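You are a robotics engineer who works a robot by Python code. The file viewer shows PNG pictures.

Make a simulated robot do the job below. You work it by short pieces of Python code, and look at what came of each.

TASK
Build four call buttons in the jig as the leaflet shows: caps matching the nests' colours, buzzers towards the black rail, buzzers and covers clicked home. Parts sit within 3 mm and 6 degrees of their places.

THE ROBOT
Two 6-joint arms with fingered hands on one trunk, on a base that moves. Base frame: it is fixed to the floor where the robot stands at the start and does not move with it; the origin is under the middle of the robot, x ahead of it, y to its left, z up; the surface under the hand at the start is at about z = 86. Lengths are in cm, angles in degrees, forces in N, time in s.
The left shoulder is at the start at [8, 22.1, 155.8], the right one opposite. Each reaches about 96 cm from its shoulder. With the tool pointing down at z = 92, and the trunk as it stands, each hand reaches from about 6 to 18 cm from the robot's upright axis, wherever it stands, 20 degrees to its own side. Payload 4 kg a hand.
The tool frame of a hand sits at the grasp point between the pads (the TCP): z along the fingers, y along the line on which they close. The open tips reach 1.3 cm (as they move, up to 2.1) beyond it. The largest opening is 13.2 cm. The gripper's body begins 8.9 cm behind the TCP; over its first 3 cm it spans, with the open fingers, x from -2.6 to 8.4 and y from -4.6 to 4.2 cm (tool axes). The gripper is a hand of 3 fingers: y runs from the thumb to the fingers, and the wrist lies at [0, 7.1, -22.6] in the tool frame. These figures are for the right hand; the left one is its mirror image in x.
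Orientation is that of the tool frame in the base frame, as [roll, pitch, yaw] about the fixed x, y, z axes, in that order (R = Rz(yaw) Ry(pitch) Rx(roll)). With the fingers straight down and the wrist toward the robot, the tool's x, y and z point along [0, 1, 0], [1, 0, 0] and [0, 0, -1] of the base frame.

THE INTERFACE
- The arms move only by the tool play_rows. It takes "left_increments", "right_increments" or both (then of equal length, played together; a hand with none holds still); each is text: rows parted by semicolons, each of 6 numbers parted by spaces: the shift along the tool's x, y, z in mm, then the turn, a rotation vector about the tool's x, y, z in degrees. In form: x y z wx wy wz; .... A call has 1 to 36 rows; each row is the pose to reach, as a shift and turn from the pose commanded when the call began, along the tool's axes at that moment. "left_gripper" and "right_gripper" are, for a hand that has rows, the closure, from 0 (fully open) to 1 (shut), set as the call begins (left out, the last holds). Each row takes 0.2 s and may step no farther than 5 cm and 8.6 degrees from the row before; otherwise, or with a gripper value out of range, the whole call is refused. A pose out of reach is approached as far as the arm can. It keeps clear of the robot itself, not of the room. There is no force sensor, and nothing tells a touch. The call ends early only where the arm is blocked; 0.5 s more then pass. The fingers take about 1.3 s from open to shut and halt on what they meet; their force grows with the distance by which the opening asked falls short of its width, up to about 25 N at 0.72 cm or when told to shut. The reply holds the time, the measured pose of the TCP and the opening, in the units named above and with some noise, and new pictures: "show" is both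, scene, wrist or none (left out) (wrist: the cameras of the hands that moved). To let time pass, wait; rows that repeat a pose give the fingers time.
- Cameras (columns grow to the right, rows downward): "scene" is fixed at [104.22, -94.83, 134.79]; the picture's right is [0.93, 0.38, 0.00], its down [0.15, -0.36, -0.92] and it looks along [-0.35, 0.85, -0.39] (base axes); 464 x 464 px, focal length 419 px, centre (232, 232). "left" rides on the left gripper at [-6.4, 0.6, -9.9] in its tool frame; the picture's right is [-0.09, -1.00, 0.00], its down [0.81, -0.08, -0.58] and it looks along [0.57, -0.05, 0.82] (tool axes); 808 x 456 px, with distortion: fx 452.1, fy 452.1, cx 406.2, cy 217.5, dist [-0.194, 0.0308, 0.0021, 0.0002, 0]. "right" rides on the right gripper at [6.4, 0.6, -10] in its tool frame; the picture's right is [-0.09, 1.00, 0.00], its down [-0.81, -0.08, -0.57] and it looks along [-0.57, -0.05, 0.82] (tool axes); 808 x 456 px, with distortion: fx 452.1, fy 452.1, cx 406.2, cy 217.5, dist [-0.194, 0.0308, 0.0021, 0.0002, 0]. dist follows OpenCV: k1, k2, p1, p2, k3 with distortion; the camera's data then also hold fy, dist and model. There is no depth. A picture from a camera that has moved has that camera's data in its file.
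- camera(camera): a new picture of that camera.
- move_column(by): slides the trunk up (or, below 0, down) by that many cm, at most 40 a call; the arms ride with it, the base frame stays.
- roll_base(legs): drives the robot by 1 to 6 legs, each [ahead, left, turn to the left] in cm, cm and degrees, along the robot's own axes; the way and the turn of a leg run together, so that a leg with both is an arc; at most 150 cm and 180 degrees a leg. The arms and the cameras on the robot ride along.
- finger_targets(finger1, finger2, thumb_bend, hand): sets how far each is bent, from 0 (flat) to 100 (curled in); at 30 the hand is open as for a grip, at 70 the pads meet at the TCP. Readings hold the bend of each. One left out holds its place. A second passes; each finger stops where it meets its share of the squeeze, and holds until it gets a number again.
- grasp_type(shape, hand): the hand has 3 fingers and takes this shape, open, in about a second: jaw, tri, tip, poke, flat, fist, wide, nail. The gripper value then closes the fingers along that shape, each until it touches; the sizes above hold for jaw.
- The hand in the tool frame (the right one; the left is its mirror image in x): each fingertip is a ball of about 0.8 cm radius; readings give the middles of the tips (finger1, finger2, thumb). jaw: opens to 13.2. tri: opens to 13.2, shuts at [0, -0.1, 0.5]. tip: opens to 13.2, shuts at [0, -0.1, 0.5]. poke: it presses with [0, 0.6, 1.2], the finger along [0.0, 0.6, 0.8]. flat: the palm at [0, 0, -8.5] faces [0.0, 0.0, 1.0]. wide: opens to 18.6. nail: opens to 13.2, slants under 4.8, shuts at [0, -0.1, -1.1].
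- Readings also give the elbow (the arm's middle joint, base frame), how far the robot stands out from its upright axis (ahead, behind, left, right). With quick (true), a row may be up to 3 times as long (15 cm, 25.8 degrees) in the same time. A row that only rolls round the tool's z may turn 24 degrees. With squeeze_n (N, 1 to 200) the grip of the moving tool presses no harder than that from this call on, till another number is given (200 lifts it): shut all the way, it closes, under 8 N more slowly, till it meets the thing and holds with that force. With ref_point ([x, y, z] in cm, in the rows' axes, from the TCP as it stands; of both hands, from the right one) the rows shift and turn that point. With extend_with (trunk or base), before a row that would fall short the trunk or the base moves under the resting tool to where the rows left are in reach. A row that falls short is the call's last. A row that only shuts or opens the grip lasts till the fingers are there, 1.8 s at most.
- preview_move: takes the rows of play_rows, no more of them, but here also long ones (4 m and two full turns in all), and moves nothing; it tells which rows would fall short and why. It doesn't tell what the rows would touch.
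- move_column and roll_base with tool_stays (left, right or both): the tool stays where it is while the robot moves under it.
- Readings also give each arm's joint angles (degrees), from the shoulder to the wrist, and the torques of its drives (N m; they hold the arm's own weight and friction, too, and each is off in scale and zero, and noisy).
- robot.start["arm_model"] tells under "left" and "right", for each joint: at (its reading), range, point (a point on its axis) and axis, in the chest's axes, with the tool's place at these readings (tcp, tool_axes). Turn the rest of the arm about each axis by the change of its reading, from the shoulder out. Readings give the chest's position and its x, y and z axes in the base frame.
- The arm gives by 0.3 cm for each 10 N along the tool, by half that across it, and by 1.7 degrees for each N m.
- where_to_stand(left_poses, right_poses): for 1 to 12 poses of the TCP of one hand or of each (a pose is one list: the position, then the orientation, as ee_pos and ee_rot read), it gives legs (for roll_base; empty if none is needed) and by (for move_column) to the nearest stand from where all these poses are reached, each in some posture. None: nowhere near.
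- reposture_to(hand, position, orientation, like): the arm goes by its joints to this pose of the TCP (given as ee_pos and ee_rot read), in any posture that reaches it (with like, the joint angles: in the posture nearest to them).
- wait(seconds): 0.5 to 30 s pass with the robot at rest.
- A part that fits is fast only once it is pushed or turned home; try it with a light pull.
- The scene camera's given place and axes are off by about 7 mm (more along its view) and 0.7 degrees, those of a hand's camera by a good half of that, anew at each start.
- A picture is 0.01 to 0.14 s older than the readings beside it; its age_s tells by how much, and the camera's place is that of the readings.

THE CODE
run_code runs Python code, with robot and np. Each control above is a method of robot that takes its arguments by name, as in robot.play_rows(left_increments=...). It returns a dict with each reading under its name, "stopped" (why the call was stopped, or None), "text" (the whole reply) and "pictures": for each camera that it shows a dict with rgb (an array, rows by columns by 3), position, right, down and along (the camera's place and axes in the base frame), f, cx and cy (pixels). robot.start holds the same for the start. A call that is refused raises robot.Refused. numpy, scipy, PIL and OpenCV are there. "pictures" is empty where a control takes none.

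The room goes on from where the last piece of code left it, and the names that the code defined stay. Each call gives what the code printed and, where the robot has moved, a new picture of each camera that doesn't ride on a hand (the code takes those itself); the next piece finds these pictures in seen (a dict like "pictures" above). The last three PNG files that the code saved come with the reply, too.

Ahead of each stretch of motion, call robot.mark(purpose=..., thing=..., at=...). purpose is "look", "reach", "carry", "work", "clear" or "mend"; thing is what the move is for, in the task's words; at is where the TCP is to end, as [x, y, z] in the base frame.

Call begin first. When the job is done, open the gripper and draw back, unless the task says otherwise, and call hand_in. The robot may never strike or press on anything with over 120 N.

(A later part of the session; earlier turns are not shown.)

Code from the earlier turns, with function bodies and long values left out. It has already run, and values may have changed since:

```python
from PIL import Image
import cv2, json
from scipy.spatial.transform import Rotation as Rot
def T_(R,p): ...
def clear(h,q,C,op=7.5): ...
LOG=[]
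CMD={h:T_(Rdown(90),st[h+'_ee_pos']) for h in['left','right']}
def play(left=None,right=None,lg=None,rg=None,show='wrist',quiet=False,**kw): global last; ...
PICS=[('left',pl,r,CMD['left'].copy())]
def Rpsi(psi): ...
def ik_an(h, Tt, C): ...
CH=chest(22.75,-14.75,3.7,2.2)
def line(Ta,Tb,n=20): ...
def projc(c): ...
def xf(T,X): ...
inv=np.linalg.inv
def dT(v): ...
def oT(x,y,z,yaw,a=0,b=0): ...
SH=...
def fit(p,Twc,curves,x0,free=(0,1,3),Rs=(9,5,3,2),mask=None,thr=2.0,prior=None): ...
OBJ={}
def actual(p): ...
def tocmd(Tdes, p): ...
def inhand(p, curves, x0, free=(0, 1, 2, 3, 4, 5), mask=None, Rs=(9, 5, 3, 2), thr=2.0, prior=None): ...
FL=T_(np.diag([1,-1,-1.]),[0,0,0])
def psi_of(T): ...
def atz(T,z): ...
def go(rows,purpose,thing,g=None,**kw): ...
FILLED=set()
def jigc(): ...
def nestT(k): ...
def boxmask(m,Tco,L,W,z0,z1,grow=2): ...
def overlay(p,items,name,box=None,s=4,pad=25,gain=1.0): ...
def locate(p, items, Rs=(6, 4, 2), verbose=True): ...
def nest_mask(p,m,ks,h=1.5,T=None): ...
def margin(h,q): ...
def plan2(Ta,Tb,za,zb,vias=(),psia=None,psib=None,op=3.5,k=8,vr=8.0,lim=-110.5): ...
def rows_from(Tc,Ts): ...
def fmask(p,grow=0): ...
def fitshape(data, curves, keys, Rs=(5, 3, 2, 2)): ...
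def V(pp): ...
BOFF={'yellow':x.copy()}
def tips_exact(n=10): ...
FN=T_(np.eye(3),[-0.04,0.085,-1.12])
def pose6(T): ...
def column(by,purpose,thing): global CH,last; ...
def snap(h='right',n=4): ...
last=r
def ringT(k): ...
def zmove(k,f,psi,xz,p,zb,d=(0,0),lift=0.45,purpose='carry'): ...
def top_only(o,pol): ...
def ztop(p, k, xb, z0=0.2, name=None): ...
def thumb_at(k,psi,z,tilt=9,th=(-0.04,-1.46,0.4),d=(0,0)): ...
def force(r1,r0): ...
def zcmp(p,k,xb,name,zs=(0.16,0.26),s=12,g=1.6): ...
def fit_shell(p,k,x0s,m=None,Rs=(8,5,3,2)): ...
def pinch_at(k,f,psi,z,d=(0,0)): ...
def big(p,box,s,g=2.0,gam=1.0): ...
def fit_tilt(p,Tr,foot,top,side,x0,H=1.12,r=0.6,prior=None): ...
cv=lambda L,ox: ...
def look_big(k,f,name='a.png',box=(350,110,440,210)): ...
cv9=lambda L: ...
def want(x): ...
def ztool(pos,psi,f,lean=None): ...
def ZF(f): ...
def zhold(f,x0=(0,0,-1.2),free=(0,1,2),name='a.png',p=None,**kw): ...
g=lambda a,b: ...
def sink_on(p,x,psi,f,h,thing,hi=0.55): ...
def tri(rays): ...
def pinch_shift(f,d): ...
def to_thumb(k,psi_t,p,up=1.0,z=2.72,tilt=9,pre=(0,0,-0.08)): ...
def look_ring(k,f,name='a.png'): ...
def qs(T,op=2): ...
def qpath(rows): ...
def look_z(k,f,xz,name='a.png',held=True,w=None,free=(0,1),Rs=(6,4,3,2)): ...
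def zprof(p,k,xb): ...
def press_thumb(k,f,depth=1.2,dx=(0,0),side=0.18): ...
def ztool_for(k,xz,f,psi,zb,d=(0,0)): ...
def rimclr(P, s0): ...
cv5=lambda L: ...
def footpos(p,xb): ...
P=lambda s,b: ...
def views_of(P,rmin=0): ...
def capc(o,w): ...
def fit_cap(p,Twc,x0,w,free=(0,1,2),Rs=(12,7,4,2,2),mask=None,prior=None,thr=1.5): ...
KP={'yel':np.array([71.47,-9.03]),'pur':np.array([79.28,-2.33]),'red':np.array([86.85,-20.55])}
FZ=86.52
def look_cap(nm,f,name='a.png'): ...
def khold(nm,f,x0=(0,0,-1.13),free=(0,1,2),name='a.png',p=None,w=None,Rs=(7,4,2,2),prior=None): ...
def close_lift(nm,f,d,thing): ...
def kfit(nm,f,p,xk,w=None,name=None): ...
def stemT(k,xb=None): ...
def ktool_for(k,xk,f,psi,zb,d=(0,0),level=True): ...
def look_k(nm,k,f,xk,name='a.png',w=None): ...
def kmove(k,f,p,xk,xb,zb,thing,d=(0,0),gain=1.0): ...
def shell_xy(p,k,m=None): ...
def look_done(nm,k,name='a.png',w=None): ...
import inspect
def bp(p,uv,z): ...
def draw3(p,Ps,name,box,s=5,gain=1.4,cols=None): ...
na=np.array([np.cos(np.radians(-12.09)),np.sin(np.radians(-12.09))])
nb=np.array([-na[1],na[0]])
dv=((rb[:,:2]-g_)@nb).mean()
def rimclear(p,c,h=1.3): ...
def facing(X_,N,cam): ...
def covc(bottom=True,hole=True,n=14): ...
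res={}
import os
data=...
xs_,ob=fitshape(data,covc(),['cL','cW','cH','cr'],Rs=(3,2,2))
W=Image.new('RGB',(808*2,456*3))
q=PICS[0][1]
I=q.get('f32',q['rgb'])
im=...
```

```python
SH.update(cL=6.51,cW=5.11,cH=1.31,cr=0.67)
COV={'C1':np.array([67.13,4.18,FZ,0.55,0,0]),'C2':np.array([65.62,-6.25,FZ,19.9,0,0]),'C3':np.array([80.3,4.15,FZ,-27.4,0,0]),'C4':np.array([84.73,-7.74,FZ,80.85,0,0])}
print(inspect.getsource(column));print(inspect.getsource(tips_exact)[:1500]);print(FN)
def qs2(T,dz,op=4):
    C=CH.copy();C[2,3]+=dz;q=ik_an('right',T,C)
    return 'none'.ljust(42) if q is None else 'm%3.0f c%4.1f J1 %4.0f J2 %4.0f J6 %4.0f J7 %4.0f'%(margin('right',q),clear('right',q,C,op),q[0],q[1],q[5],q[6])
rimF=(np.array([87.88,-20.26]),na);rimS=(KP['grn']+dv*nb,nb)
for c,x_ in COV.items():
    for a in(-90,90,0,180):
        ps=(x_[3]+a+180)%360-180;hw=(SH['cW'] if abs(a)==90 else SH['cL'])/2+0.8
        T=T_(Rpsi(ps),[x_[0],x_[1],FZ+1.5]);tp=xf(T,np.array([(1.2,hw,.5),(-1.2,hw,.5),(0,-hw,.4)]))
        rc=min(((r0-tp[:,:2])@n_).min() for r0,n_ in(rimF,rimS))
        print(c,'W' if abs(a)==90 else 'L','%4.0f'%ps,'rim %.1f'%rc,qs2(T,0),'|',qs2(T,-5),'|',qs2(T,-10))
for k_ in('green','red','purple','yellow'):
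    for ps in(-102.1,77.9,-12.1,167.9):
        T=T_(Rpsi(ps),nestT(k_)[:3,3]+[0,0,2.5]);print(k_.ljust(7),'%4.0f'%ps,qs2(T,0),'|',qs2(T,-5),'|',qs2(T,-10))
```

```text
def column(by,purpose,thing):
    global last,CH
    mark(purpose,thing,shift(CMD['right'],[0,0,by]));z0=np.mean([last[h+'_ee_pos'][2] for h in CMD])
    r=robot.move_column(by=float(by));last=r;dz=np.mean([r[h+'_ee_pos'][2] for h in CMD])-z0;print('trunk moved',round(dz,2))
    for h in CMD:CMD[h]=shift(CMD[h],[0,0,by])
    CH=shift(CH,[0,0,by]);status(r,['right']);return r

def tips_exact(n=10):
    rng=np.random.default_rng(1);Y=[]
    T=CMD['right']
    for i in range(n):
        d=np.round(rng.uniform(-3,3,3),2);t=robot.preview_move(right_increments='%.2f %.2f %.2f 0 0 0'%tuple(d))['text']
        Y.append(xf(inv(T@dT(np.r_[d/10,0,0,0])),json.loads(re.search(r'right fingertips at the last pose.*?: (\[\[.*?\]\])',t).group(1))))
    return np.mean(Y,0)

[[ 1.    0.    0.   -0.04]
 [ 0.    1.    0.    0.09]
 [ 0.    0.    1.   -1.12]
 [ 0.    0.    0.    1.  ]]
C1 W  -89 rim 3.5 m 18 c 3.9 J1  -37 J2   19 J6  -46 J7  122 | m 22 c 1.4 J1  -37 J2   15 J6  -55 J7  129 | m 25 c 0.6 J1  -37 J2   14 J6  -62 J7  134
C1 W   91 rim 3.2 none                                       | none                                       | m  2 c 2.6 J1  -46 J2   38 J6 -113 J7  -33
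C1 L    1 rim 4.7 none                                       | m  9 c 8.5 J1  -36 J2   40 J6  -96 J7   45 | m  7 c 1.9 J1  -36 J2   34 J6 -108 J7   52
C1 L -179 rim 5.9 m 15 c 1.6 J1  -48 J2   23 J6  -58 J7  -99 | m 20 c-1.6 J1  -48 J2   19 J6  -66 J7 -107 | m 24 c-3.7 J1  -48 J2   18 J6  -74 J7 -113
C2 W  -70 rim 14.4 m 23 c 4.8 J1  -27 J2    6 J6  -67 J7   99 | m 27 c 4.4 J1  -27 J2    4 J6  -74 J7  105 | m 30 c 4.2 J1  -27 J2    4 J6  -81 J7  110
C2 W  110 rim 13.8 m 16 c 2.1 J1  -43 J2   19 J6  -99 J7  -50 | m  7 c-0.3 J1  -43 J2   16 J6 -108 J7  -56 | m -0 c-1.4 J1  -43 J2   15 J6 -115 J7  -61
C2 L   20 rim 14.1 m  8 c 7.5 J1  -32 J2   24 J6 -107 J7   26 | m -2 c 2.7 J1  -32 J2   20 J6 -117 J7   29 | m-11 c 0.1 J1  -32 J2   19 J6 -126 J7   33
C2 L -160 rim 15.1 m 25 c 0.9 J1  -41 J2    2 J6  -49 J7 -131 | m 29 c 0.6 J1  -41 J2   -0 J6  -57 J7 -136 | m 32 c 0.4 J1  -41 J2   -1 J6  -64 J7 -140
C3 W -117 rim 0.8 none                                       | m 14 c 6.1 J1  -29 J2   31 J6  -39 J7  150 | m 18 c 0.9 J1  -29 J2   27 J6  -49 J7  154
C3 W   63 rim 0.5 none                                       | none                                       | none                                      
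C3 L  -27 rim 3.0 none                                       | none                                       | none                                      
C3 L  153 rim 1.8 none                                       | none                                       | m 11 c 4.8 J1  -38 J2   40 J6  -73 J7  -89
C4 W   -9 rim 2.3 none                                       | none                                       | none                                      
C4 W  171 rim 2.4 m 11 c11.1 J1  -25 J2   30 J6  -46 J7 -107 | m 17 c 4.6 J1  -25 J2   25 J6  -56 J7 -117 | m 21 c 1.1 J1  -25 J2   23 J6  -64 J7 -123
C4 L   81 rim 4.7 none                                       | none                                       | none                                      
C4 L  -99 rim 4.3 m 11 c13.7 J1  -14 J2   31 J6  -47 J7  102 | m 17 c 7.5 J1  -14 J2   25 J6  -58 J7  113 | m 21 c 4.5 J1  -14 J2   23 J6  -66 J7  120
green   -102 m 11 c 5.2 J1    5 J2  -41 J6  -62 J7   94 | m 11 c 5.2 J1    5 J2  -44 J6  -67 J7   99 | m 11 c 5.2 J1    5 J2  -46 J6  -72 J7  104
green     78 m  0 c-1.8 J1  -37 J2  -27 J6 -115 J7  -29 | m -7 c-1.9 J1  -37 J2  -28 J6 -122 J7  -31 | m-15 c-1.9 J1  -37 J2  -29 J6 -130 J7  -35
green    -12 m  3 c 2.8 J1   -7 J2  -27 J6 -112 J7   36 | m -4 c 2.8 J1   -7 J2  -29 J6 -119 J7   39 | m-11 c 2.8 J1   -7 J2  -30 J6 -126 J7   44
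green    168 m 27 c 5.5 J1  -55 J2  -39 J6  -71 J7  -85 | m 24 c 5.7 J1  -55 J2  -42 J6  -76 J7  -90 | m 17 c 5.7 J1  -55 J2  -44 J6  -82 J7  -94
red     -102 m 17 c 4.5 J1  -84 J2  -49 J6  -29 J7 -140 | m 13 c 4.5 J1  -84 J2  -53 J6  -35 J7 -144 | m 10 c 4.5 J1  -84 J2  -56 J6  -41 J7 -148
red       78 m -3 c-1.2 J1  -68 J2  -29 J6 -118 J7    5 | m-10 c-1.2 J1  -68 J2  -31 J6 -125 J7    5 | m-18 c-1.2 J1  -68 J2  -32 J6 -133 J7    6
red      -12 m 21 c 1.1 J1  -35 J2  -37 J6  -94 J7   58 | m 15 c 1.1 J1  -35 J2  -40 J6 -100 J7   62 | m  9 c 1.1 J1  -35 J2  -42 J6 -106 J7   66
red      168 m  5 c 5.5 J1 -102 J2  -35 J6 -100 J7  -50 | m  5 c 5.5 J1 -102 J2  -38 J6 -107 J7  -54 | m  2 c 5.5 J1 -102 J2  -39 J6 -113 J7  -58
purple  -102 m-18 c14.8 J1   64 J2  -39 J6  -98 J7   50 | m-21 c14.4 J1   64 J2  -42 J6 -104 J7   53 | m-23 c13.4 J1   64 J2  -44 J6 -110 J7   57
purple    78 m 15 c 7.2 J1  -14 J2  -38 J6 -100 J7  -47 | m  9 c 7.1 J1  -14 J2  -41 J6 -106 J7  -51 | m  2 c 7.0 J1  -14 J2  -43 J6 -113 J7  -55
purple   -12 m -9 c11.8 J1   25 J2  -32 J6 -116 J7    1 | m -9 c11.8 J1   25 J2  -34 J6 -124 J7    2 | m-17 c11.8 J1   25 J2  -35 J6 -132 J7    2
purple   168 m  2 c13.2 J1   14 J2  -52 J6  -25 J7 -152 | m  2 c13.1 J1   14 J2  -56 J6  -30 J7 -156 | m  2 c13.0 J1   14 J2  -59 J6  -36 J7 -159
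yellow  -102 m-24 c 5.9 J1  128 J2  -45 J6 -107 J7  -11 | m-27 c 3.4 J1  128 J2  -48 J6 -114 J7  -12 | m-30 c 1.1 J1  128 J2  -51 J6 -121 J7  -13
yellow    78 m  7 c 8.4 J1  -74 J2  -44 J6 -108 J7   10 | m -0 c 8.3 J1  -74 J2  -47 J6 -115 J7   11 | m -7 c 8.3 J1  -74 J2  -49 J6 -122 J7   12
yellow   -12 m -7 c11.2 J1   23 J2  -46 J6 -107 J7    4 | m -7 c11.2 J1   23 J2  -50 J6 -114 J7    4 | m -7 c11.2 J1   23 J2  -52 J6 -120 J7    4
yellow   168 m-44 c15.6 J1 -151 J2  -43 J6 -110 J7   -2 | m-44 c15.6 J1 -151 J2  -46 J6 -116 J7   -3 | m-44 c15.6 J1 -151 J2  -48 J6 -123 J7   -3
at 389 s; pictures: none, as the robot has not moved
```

```python
print(type(LOG),len(LOG),type(LOG[0]))
def brief(e):
    r_=e if isinstance(e,dict) else [a for a in e if isinstance(a,dict)][0]
    return r_
for i,e in enumerate(LOG[:60]):
    try:
        r_=brief(e)
        if 'right_width' in r_ and 3<r_['right_width']<9:print(i,r_['time_s'],r_['right_ee_pos'],r_['right_width'],r_['right_shape'],r_['right_bend'],r_['right_fingertips'])
    except Exception as ex:print(i,ex);break
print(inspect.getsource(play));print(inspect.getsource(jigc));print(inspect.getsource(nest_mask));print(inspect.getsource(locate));print(FL)
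```

```text
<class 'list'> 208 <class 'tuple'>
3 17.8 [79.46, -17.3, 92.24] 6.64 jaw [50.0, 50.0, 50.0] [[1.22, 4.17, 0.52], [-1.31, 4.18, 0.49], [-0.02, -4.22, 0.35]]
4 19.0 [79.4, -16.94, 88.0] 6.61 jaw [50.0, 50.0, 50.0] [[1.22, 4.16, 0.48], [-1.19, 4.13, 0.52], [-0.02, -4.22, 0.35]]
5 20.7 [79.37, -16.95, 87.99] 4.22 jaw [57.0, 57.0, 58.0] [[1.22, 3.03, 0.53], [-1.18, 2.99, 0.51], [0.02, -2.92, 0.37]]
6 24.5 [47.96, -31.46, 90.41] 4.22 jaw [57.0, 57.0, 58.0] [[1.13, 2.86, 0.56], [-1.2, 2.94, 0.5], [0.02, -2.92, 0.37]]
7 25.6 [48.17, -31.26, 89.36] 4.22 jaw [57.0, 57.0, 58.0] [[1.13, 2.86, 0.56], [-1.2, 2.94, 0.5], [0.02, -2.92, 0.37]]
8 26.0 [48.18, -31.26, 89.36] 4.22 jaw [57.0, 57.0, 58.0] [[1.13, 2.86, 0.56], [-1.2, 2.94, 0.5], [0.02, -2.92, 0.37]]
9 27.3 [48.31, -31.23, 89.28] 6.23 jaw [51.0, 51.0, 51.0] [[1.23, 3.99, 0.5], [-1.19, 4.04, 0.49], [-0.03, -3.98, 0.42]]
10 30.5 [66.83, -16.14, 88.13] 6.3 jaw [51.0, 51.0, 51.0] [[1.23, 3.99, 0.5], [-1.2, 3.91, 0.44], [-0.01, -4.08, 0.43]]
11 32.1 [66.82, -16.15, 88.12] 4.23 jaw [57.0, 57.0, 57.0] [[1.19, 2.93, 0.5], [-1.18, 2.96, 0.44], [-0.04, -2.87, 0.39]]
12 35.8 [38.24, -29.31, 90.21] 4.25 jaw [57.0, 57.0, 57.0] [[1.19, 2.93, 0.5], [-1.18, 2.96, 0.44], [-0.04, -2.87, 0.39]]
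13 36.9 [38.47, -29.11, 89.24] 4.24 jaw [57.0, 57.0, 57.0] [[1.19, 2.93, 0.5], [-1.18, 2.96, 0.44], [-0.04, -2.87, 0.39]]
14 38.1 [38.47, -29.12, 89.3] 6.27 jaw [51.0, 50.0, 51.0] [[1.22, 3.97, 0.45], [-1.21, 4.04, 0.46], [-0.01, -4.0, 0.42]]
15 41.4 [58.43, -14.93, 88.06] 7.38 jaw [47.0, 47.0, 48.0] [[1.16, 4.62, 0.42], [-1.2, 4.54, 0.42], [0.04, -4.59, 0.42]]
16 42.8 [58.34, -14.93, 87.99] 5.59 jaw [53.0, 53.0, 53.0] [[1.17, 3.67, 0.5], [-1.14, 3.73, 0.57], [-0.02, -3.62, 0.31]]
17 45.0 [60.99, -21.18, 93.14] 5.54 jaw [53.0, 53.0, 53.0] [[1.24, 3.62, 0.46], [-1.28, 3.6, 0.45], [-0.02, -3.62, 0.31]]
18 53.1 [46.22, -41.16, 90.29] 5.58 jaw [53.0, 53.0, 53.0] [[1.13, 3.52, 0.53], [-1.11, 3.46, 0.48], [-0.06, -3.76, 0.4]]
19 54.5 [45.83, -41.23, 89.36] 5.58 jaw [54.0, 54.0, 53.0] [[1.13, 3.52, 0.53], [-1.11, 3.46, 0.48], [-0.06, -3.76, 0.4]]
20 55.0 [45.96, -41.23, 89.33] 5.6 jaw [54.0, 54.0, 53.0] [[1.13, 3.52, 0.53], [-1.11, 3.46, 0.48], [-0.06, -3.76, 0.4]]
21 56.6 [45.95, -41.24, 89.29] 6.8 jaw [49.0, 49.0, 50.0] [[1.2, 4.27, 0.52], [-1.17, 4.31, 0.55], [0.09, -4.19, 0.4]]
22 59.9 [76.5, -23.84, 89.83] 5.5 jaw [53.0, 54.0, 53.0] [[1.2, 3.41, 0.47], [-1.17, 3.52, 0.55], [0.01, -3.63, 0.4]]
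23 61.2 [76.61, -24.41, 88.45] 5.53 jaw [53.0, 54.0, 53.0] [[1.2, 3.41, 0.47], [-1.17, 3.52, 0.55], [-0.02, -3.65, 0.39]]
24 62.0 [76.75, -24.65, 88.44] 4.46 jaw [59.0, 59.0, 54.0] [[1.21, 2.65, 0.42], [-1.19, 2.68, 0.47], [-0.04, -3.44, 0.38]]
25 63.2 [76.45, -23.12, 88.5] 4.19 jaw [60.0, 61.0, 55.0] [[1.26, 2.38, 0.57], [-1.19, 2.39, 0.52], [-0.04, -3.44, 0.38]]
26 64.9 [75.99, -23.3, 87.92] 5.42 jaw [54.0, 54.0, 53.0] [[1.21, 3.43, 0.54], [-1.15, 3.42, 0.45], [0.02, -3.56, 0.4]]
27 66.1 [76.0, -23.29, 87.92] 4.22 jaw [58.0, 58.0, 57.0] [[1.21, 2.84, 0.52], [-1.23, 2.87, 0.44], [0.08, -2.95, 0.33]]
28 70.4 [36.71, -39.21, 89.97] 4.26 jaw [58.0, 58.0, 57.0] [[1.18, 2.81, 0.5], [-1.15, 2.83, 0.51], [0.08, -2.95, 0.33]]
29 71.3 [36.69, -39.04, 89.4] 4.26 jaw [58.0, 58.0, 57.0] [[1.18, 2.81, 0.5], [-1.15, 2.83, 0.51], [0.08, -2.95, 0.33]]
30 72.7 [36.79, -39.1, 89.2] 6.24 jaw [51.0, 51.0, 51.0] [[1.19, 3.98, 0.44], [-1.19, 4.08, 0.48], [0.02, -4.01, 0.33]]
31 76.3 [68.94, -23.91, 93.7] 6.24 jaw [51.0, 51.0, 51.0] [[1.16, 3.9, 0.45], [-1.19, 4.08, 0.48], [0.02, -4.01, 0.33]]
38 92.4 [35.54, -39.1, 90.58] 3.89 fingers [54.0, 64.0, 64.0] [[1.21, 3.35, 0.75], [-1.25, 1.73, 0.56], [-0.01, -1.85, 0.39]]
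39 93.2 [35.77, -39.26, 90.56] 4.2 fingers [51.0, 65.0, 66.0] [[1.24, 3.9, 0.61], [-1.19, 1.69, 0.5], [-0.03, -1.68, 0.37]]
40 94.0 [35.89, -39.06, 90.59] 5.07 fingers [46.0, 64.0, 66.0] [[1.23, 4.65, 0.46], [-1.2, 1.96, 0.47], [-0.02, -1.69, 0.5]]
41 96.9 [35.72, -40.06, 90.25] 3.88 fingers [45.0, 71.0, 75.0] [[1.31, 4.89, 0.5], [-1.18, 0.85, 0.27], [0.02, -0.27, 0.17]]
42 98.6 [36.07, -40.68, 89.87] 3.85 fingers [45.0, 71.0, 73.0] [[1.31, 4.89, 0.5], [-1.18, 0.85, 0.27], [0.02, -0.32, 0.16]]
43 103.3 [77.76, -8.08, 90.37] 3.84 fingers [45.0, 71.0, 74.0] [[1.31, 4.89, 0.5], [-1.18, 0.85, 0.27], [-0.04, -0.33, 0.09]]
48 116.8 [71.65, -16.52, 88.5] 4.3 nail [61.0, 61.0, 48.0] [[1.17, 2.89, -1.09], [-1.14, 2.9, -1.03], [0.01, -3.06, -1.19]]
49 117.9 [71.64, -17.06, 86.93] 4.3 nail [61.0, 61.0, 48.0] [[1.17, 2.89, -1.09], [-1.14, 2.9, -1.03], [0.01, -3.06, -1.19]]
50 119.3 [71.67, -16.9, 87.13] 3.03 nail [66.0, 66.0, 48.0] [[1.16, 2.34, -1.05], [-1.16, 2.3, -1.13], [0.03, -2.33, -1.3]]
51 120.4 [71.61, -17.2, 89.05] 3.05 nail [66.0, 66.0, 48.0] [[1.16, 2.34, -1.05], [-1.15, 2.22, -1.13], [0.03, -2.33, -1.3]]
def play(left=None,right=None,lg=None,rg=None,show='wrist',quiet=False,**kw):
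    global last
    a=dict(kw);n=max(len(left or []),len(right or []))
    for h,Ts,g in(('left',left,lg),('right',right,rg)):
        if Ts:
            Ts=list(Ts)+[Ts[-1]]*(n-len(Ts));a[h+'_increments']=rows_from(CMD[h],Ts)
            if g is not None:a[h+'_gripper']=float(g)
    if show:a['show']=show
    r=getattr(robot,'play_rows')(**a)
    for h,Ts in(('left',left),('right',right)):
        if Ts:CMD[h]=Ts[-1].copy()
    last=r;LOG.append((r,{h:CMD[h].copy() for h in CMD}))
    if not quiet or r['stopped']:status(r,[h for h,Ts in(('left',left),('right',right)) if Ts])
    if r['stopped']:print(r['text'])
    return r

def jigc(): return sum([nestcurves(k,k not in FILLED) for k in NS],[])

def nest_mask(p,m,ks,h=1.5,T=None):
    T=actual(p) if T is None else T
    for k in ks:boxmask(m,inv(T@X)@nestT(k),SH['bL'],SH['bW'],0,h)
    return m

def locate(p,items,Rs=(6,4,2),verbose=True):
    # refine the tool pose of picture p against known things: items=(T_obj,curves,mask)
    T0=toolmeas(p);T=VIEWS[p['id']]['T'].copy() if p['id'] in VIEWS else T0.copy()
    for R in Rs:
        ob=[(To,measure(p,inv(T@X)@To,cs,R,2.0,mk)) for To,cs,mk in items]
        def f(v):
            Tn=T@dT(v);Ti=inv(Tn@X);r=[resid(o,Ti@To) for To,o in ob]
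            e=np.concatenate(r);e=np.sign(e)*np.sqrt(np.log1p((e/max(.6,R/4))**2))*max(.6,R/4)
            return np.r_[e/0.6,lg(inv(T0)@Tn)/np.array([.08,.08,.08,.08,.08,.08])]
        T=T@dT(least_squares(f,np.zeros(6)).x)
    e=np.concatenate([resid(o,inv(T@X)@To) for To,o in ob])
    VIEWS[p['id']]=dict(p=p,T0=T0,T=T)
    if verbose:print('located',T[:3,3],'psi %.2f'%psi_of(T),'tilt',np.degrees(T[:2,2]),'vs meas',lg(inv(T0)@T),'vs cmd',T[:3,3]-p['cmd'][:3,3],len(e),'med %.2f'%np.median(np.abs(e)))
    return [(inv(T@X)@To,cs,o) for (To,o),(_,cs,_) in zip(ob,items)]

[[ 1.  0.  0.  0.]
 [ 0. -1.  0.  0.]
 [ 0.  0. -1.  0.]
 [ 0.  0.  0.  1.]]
at 389 s; pictures: none, as the robot has not moved
```

```python
def look_cov(c,name='a.png'):
    p=snap(n=6);m=fmask(p,3)
    x,obs,q_=fit(p,V(p),covc(False),COV[c],free=(0,1,3),Rs=(14,8,4,2),mask=m,thr=4)
    x2,obs2,q2=fit(p,V(p),covc(True),x,free=(0,1,2,3),Rs=(3,2),mask=m,thr=3);print(c,x[:4],q_,'z free',x2[:4],q2)
    Rel=inv(oT(*x2))@actual(p);print(' tool in cover',Rel[:3,3],'psi %.2f'%psi_of(Rel),'tilt',np.degrees(Rel[:2,2]))
    overlay(p,[(inv(V(p))@oT(*x2),covc(),obs2)],name,box=(200,20,620,340),s=3,gain=1.1);return p,x2
c='C1';k='yellow';psp=COV[c][3]-90
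Tb=T_(Rpsi(psp),[*COV[c][:2],90.2])
rows,ok=plan2(CMD['right'],Tb,92.7,91.6,vias=[(57,-25.5,92.8,-87),(64,-12,92.5,-88)],psia=-86,psib=psp,op=4.0,lim=-109)
print(ok,len(rows));print([ (np.round(T[:3,3],1).tolist(),round(psi_of(T))) for T in rows])
assert ok
r=go(rows,'reach','cover',g=0.525,squeeze_n=12)
pz,x=look_cov(c);print(last['right_fingertips'])
```

```text
rows 13 joint margin 18.9 stand clear 3.5 max dq [4. 6. 0. 7. 1. 3. 5.] tilt 5 
 low z [91.3 91.3 91.4 91.4 91.4 91.3 91.2 91.1 90.9 90.7 90.5 89.7 88.9] 
 q end [-37.  17.   0.  61.  32. -50. 126.]
True 13
[([49.4, -30.7, 92.7], -86), ([51.7, -29.6, 92.8], -87), ([54.8, -27.5, 92.8], -87), ([57.8, -24.5, 92.8], -87), ([60.1, -21.1, 92.7], -87), ([62.0, -17.3, 92.7], -88), ([63.5, -13.4, 92.5], -88), ([64.7, -9.4, 92.4], -88), ([65.7, -5.4, 92.2], -89), ([66.5, -1.3, 92.0], -89), ([67.0, 2.0, 91.8], -89), ([67.1, 4.1, 91.0], -89), ([67.1, 4.2, 90.2], -89)]
t 392.7 stopped None base [24.54, -20.2, 14.4] chest [24.75, -20.1, 158.13]
right [66.96, 4.29, 90.45] [179.7, 0.2, 0.7] w 6.22 q [-37.0, 16.1, 0.0, 63.3, 31.4, -51.0, 126.9] err [-0.17  0.11  0.25] [-0.3  -0.2  -0.15]
C1 [66.99  4.22 86.52  0.72] (80, 0.16, 0.95) z free [66.98  4.22 86.5   0.71] (80, 0.07, 0.95)
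 tool in cover [0.09 0.03 3.98] psi -89.95 tilt [-0.15 -0.25]
[[1.18, 3.94, 0.51], [-1.2, 3.91, 0.53], [-0.04, -3.93, 0.39]]
at 393 s; pictures: scene, a.png
```

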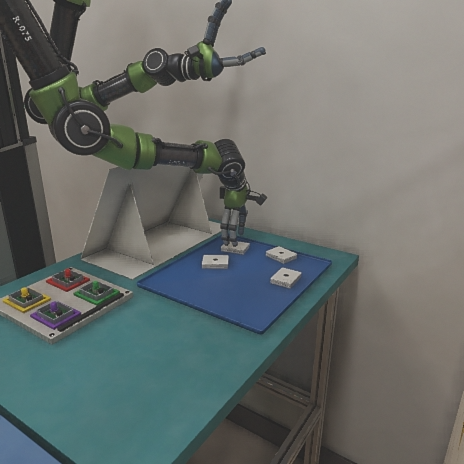

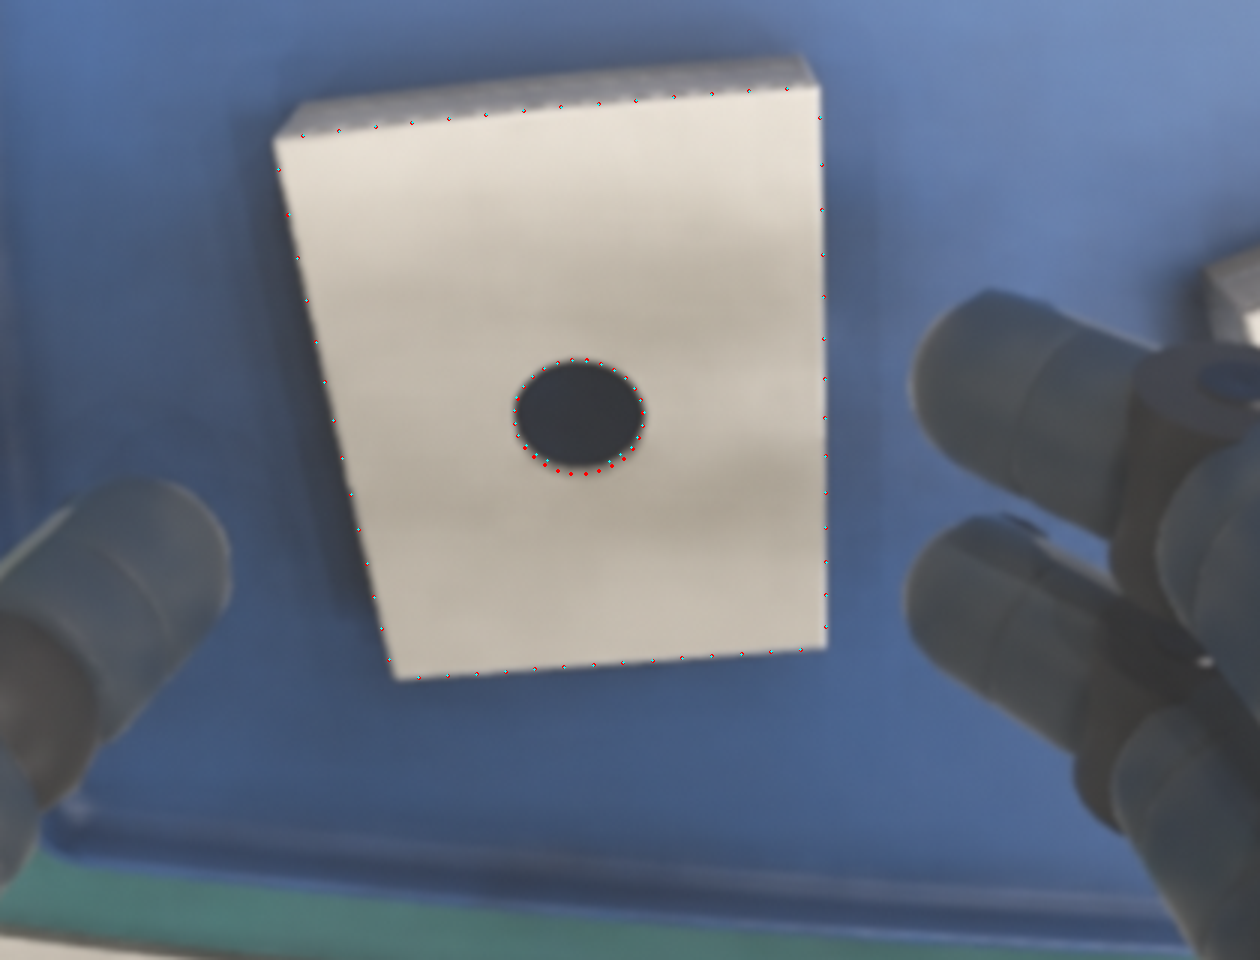

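```python
def cov_in_hand(p,x0,name=None,free=(0,1,2,3,4,5),extra=None):
    m=fmask(p,2)
    if extra is not None:m|=extra
    xh,item,q_=inhand(p,covc(False),list(x0),free=free,mask=m,Rs=(8,4,2,2),thr=4);print('cover in hand',xh,q_)
    if name:overlay(p,[(item[0],covc(),item[2])],name,box=(200,20,620,340),s=3,gain=1.1)
    return xh,item
def grab_cov(c,pz,x,a,h=1.5,sq=18):
    Tc=tocmd(T_(Rpsi(x[3]+a),[x[0],x[1],x[2]+h]),pz);T0=CMD['right'].copy();dz=T0[2,3]-Tc[2,3]
    rows=[atz(line(T0,Tc,5)[3],Tc[2,3]+0.7*dz),atz(Tc,Tc[2,3]+0.35*dz),atz(Tc,Tc[2,3]+0.1*dz),Tc]
    go(rows,'reach','cover')
    p=snap(n=4);x0=[0,0,-h,0 if abs(a)==90 else 90,0,0];xh,_=cov_in_hand(p,x0,free=(0,1,2,3))
    assert abs(xh[1])<0.35 and abs(xh[2]+h)<0.3
    T2=CMD['right']@dT([0,0,np.clip(-xh[2]-h,-.2,.2) if abs(-xh[2]-h)>0.08 else 0,0,0,0])
    go([T2],'reach','cover',g=1.0,squeeze_n=sq)
    p=snap(n=6);xh,_=cov_in_hand(p,xh,name='a.png');print(last['right_fingertips'],last['right_bend']);return p,xh
p,xh=grab_cov(c,pz,x,-90)
```

```text
t 393.7 stopped None base [24.54, -20.2, 14.4] chest [24.74, -20.1, 158.13]
right [66.89, 4.18, 87.9] [-179.6, -0.1, 0.2] w 6.22 q [-36.9, 17.1, 0.0, 57.2, 34.2, -46.0, 123.2] err [-0.15  0.03  0.18] [ 0.15 -0.05  0.3 ]
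cover in hand [-0.04  0.14 -1.43  0.35  0.    0.  ] (75, 0.24, 0.96)
t 395.1 stopped None base [24.54, -20.2, 14.4] chest [24.74, -20.11, 158.13]
right [66.87, 4.17, 87.88] [-179.7, -0.1, 0.2] w 4.65 q [-36.9, 17.1, 0.0, 57.1, 34.1, -46.1, 123.2] err [-0.17  0.02  0.16] [ 0.05 -0.05  0.3 ]
cover in hand [-0.03 -0.03 -1.35  0.54  0.49  0.08] (63, 0.08, 0.97)
[[1.24, 3.15, 0.44], [-1.24, 3.24, 0.51], [-0.01, -3.03, 0.31]] [56.0, 56.0, 56.0]
at 395 s; pictures: scene, a.png
```

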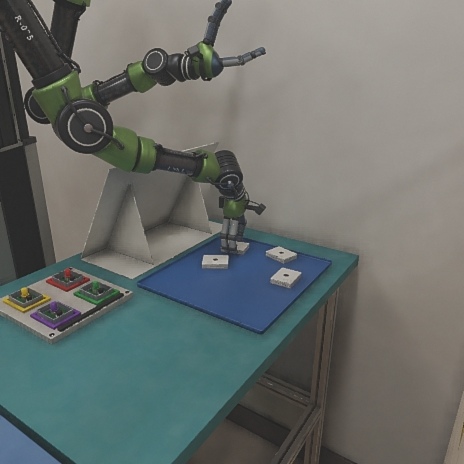

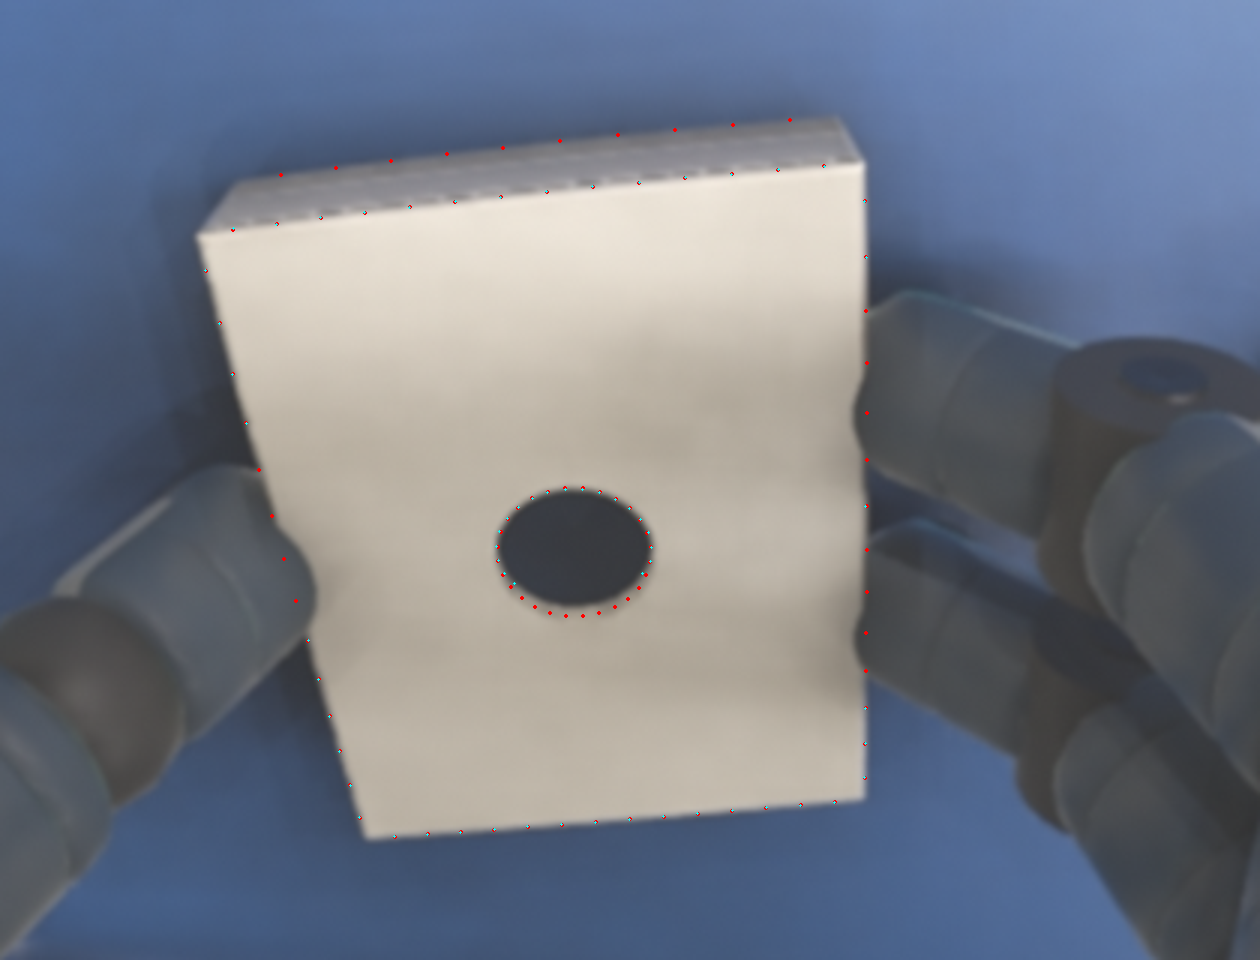

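```python
def shellT(k):return nestT(k)@oT(BOFF[k][0],BOFF[k][1],0,BOFF[k][3])
def ctool(k,xh,a,zb,d=(0,0)):
    # a: yaw of the cover in the nest (0 or 180)
    return shellT(k)@oT(d[0],d[1],zb,a)@inv(oT(*xh))@FL
def lowcov(rows,xh):
    P=np.array([(a*SH['cL']/2,b*SH['cW']/2,0) for a in(-1,1) for b in(-1,1)]);return np.array([xf(T@FL@oT(*xh),P)[:,2].min() for T in rows]).round(1)
print(BOFF)
Tb=ctool(k,xh,180,3.3);print(psi_of(Tb),qs(Tb,3.2),pose6(Tb))
rows,ok=plan2(CMD['right'],Tb,90.5,92.5,vias=[(66,-10,92.5,-55),(60,-27,93.3,5),(49,-37,93.3,58)],psia=-90,psib=78,op=3.2,lim=-109)
print(ok,len(rows));print([ (np.round(T[:3,3],1).tolist(),round(psi_of(T))) for T in rows]);print(lowcov(rows,xh))
print([qs(T,3.2) for T in rows])
print(robot.preview_move(right_increments=rows_from(CMD['right'],rows))['text'][:300])
```

```text
{'yellow': array([-0.02, -0.07,  0.  , -0.04,  0.  ,  0.  ]), 'purple': array([-0.01, -0.07,  0.07,  0.17,  0.  ,  0.  ]), 'red': array([-0.01,  0.05,  0.07, -0.01,  0.  ,  0.  ]), 'green': array([-0.08,  0.04,  0.07,  0.19,  0.  ,  0.  ])}
77.3323341555165 m  5 c 8.9 J1  -73 J2  -46 J6 -110 J7   11 [ 36.25 -39.29  92.2  167.33 179.51  -0.  ]
rows 26 joint margin 4.5 stand clear 3.7 max dq [19.  5.  0.  7. 11.  8. 16.] tilt 19 
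 low z [87.3 89.3 90.  90.5 90.9 91.2 91.4 91.5 91.7 91.8 91.7 91.5 91.4 91.2 91.1 91.1 91.1 91.2 91.3 91.4 91.6 91.7 91.6 91.3 91.2 90.9] 
 q end [ -73.  -46.    0.  117.    7. -110.   11.]
True 26
[([67.0, 4.2, 88.6], -90), ([67.0, 2.9, 90.6], -87), ([66.9, -0.4, 91.3], -79), ([66.7, -3.8, 91.8], -72), ([66.4, -6.9, 92.2], -64), ([66.0, -9.8, 92.5], -56), ([65.6, -12.5, 92.7], -48), ([65.0, -15.0, 92.8], -40), ([64.3, -17.4, 93.0], -32), ([63.4, -20.0, 93.1], -25), ([62.4, -22.3, 93.2], -19), ([61.5, -24.3, 93.3], -12), ([60.6, -26.0, 93.3], -5), ([59.6, -27.6, 93.3], 3), ([58.7, -29.0, 93.3], 11), ([57.7, -30.3, 93.3], 19), ([56.6, -31.6, 93.3], 28), ([55.4, -32.8, 93.3], 36), ([54.0, -34.1, 93.3], 44), ([52.3, -35.3, 93.3], 51), ([50.1, -36.5, 93.3], 58), ([46.7, -37.7, 93.2], 65), ([42.7, -38.6, 93.0], 71), ([39.2, -39.1, 92.7], 75), ([36.9, -39.3, 92.5], 77), ([36.3, -39.3, 92.2], 77)]
[87.3 89.2 89.9 90.4 90.8 91.1 91.3 91.4 91.6 91.5 91.3 91.1 91.  91.  91.1 91.2 91.2 91.1 91.1 91.2 91.4 91.5 91.4 91.2 91.1 90.9]
['m 18 c 3.7 J1  -37 J2   18 J6  -47 J7  123', 'm 21 c 3.8 J1  -36 J2   15 J6  -53 J7  123', 'm 23 c 4.0 J1  -32 J2   11 J6  -61 J7  114', 'm 25 c 4.8 J1  -29 J2    8 J6  -70 J7  105', 'm 26 c 5.8 J1  -25 J2    6 J6  -78 J7   97', 'm 27 c 6.7 J1  -22 J2    4 J6  -85 J7   89', 'm 22 c 7.5 J1  -19 J2    2 J6  -93 J7   81', 'm 15 c 8.2 J1  -17 J2    1 J6 -100 J7   74', 'm  9 c 8.8 J1  -15 J2   -1 J6 -106 J7   66', 'm  6 c 9.6 J1  -13 J2   -5 J6 -109 J7   56', 'm  6 c 9.0 J1  -11 J2  -10 J6 -109 J7   47', 'm  6 c 8.2 J1  -10 J2  -14 J6 -109 J7   38', 'm  6 c 8.1 J1  -10 J2  -17 J6 -109 J7   29', 'm  6 c 7.4 J1   -9 J2  -20 J6 -109 J7   20', 'm  7 c 6.0 J1   -9 J2  -23 J6 -108 J7   12', 'm  7 c 5.3 J1   -9 J2  -25 J6 -108 J7    4', 'm  8 c 5.2 J1  -10 J2  -27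 J6 -107 J7   -3', 'm  8 c 5.9 J1  -10 J2  -29 J6 -107 J7  -11', 'm  8 c 7.1 J1  -11 J2  -31 J6 -107 J7  -18', 'm  8 c 6.7 J1  -12 J2  -33 J6 -107 J7  -24', 'm  8 c 6.2 J1  -14 J2  -35 J6 -107 J7  -30', 'm  7 c 5.9 J1  -19 J2  -39 J6 -108 J7  -32', 'm  7 c 7.2 J1  -31 J2  -43 J6 -108 J7  -26', 'm  7 c 9.9 J1  -50 J2  -47 J6 -108 J7  -10', 'm  6 c 9.7 J1  -68 J2  -47 J6 -109 J7    6', 'm  5 c 8.9 J1  -73 J2  -46 J6 -110 J7   11']
every row is in reach
right fingertips at the last pose, as now bent (base frame): [[35.8, -35.9, 91.8], [38.1, -36.4, 91.8], [35.6, -42.2, 91.9]]
at 395 s; pictures: scene
```

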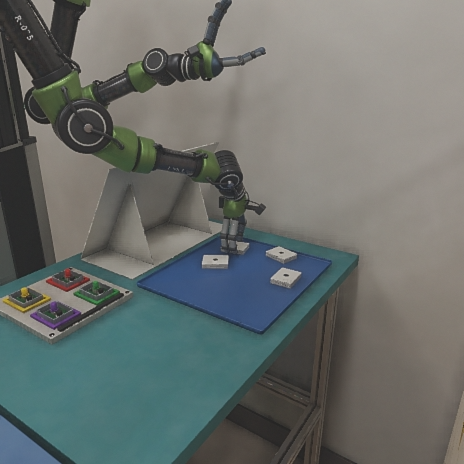

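```python
def capmask(m,p,ks=('green','red','purple','yellow')):
    t=np.linspace(0,2*np.pi,16)
    for k_ in ks:
        c_=xf(inv(V(p))@stemT(k_),np.array([(r_*np.cos(a),r_*np.sin(a),z) for a in t for z,r_ in((.95,.88),(1.4,.88),(2.8,.68))]))
        if (c_[:,2]>1).all() and (np.hypot(c_[:,0],c_[:,1])<1.7*c_[:,2]).all():cv2.fillConvexPoly(m,cv2.convexHull(projc(c_).astype(np.int32)),1)
    return m
DONE={}
def jigmask(p,m,skip=None):
    m=nest_mask(p,m,FILLED,1.7);capmask(m,p)
    for k_,T_c in DONE.items():
        if k_!=skip:boxmask(m,inv(V(p))@T_c,SH['cL'],SH['cW'],0,SH['cH'],3)
    return m
def look_c(k,xh,name='a.png',shell=True):
    p=snap(n=8)
    xh2,item=cov_in_hand(p,xh)
    m=boxmask(fmask(p,1),item[0],SH['cL'],SH['cW'],0,SH['cH'],3)
    its=locate(p,[(oT(*OBJ['jig']),jigc(),jigmask(p,m.copy(),k))],Rs=(10,6,4,2))
    its2=[]
    if shell:
        try:xs,it2=shell_xy(p,k,m);its2=[it2]
        except Exception as e:print('shell not seen')
    Tc=actual(p)@FL@oT(*xh2);Rel=inv(shellT(k))@Tc
    print('cover on shell',Rel[:3,3],'yaw %.2f'%((np.degrees(np.arctan2(Rel[1,0],Rel[0,0]))+90)%180-90),'tilt',np.degrees(Rel[:2,2]),'| hole from stem',xf(inv(stemT(k))@Tc,[0,0,1.2])[0][:2])
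    overlay(p,[item]+its2+its,name,box=(170,0,650,360),s=3,gain=1.1);return p,xh2,Rel
r=go(rows,'carry','cover')
p,xh,Rel=look_c(k,xh);print(last['right_fingertips'])
```

```text
t 401.8 stopped None base [24.54, -20.2, 14.4] chest [24.6, -20.26, 158.08]
right [36.2, -39.25, 92.12] [179.5, -0.3, 167.3] w 4.64 q [-76.1, -45.8, 0.0, 117.3, 9.2, -110.0, 13.2] err [-0.05  0.04 -0.08] [-0.01  0.22  0.03]
cover in hand [-0.04 -0.01 -1.41  0.42  0.76 -0.2 ] (59, 0.28, 0.9)
located [ 36.2  -39.25  92.18] psi 77.39 tilt [-0.18  0.54] vs meas [-0.    0.07 -0.04  0.01 -0.04 -0.1 ] vs cmd [-0.06  0.04 -0.01] 67 med 0.14
shell [ -1.6   19.45   0.07 -11.95   0.     0.  ] (4, 0.23, 0.75)
cover on shell [-0.05 -0.    3.22] yaw -0.06 tilt [0.49 0.27] | hole from stem [-0.07  0.06]
[[1.27, 3.13, 0.54], [-1.24, 3.24, 0.51], [-0.01, -3.03, 0.31]]
at 402 s; pictures: scene, a.png
```

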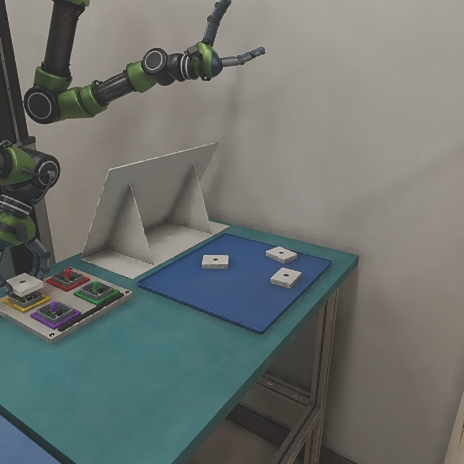

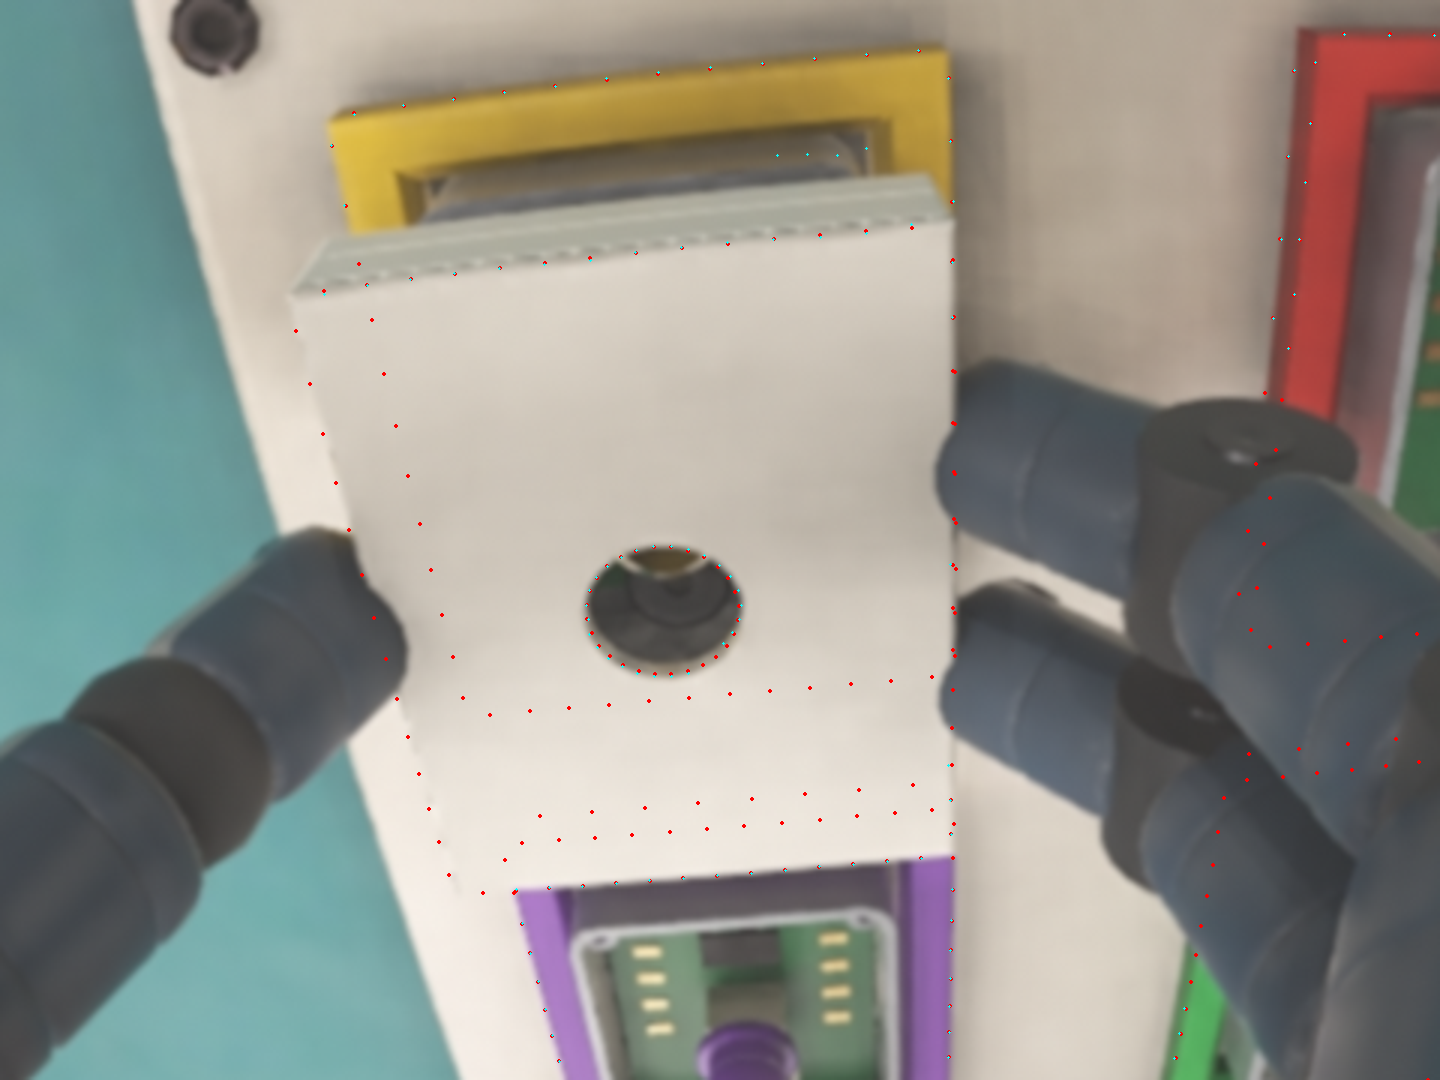

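```python
def cmove(k,Rel,zb,d=(0,0),gain=0.7,level=True,purpose='carry',n=3):
    T0=CMD['right'].copy();S=shellT(k);e=np.array([d[0],d[1],zb])-Rel[:3,3];e[:2]*=gain
    yaw=np.radians((np.degrees(np.arctan2(Rel[1,0],Rel[0,0]))+90)%180-90)
    w=np.array([Rel[1,2],-Rel[0,2],-yaw])*(gain if level else 0);c_=xf(S,Rel[:3,3])[0]
    rows=[]
    for s,sz in {1:[(1,1)],2:[(1,.5),(1,1)],3:[(.7,.4),(1,.8),(1,1)]}[n]:
        Rw=Rot.from_rotvec(S[:3,:3]@w*s).as_matrix()
        rows.append(T_(Rw@T0[:3,:3],c_+Rw@(T0[:3,3]-c_)+S[:3,:3]@(e*[s,s,sz])))
    return go(rows,purpose,'cover')
r=cmove(k,Rel,1.8)
p,xh,Rel=look_c(k,xh,shell=False);print(last['right_fingertips'])
```

```text
t 403.0 stopped None base [24.54, -20.2, 14.4] chest [24.62, -20.26, 158.08]
right [36.37, -39.31, 90.72] [179.1, -0.1, 167.3] w 4.64 q [-76.2, -45.0, 0.0, 114.5, 8.8, -107.7, 13.1] err [ 0.09 -0.01 -0.06] [-0.22  0.36  0.08]
cover in hand [-0.04  0.01 -1.4   0.11  1.01 -0.29] (65, 0.31, 0.85)
located [ 36.36 -39.24  90.73] psi 77.37 tilt [0.19 0.78] vs meas [-0.01  0.07 -0.04  0.06 -0.06 -0.  ] vs cmd [ 0.08  0.06 -0.04] 81 med 0.10
cover on shell [0.1  0.04 1.78] yaw -0.39 tilt [0.28 0.2 ] | hole from stem [0.08 0.1 ]
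[[1.27, 3.13, 0.54], [-1.24, 3.24, 0.51], [-0.01, -3.03, 0.31]]
at 403 s; pictures: scene, a.png
```

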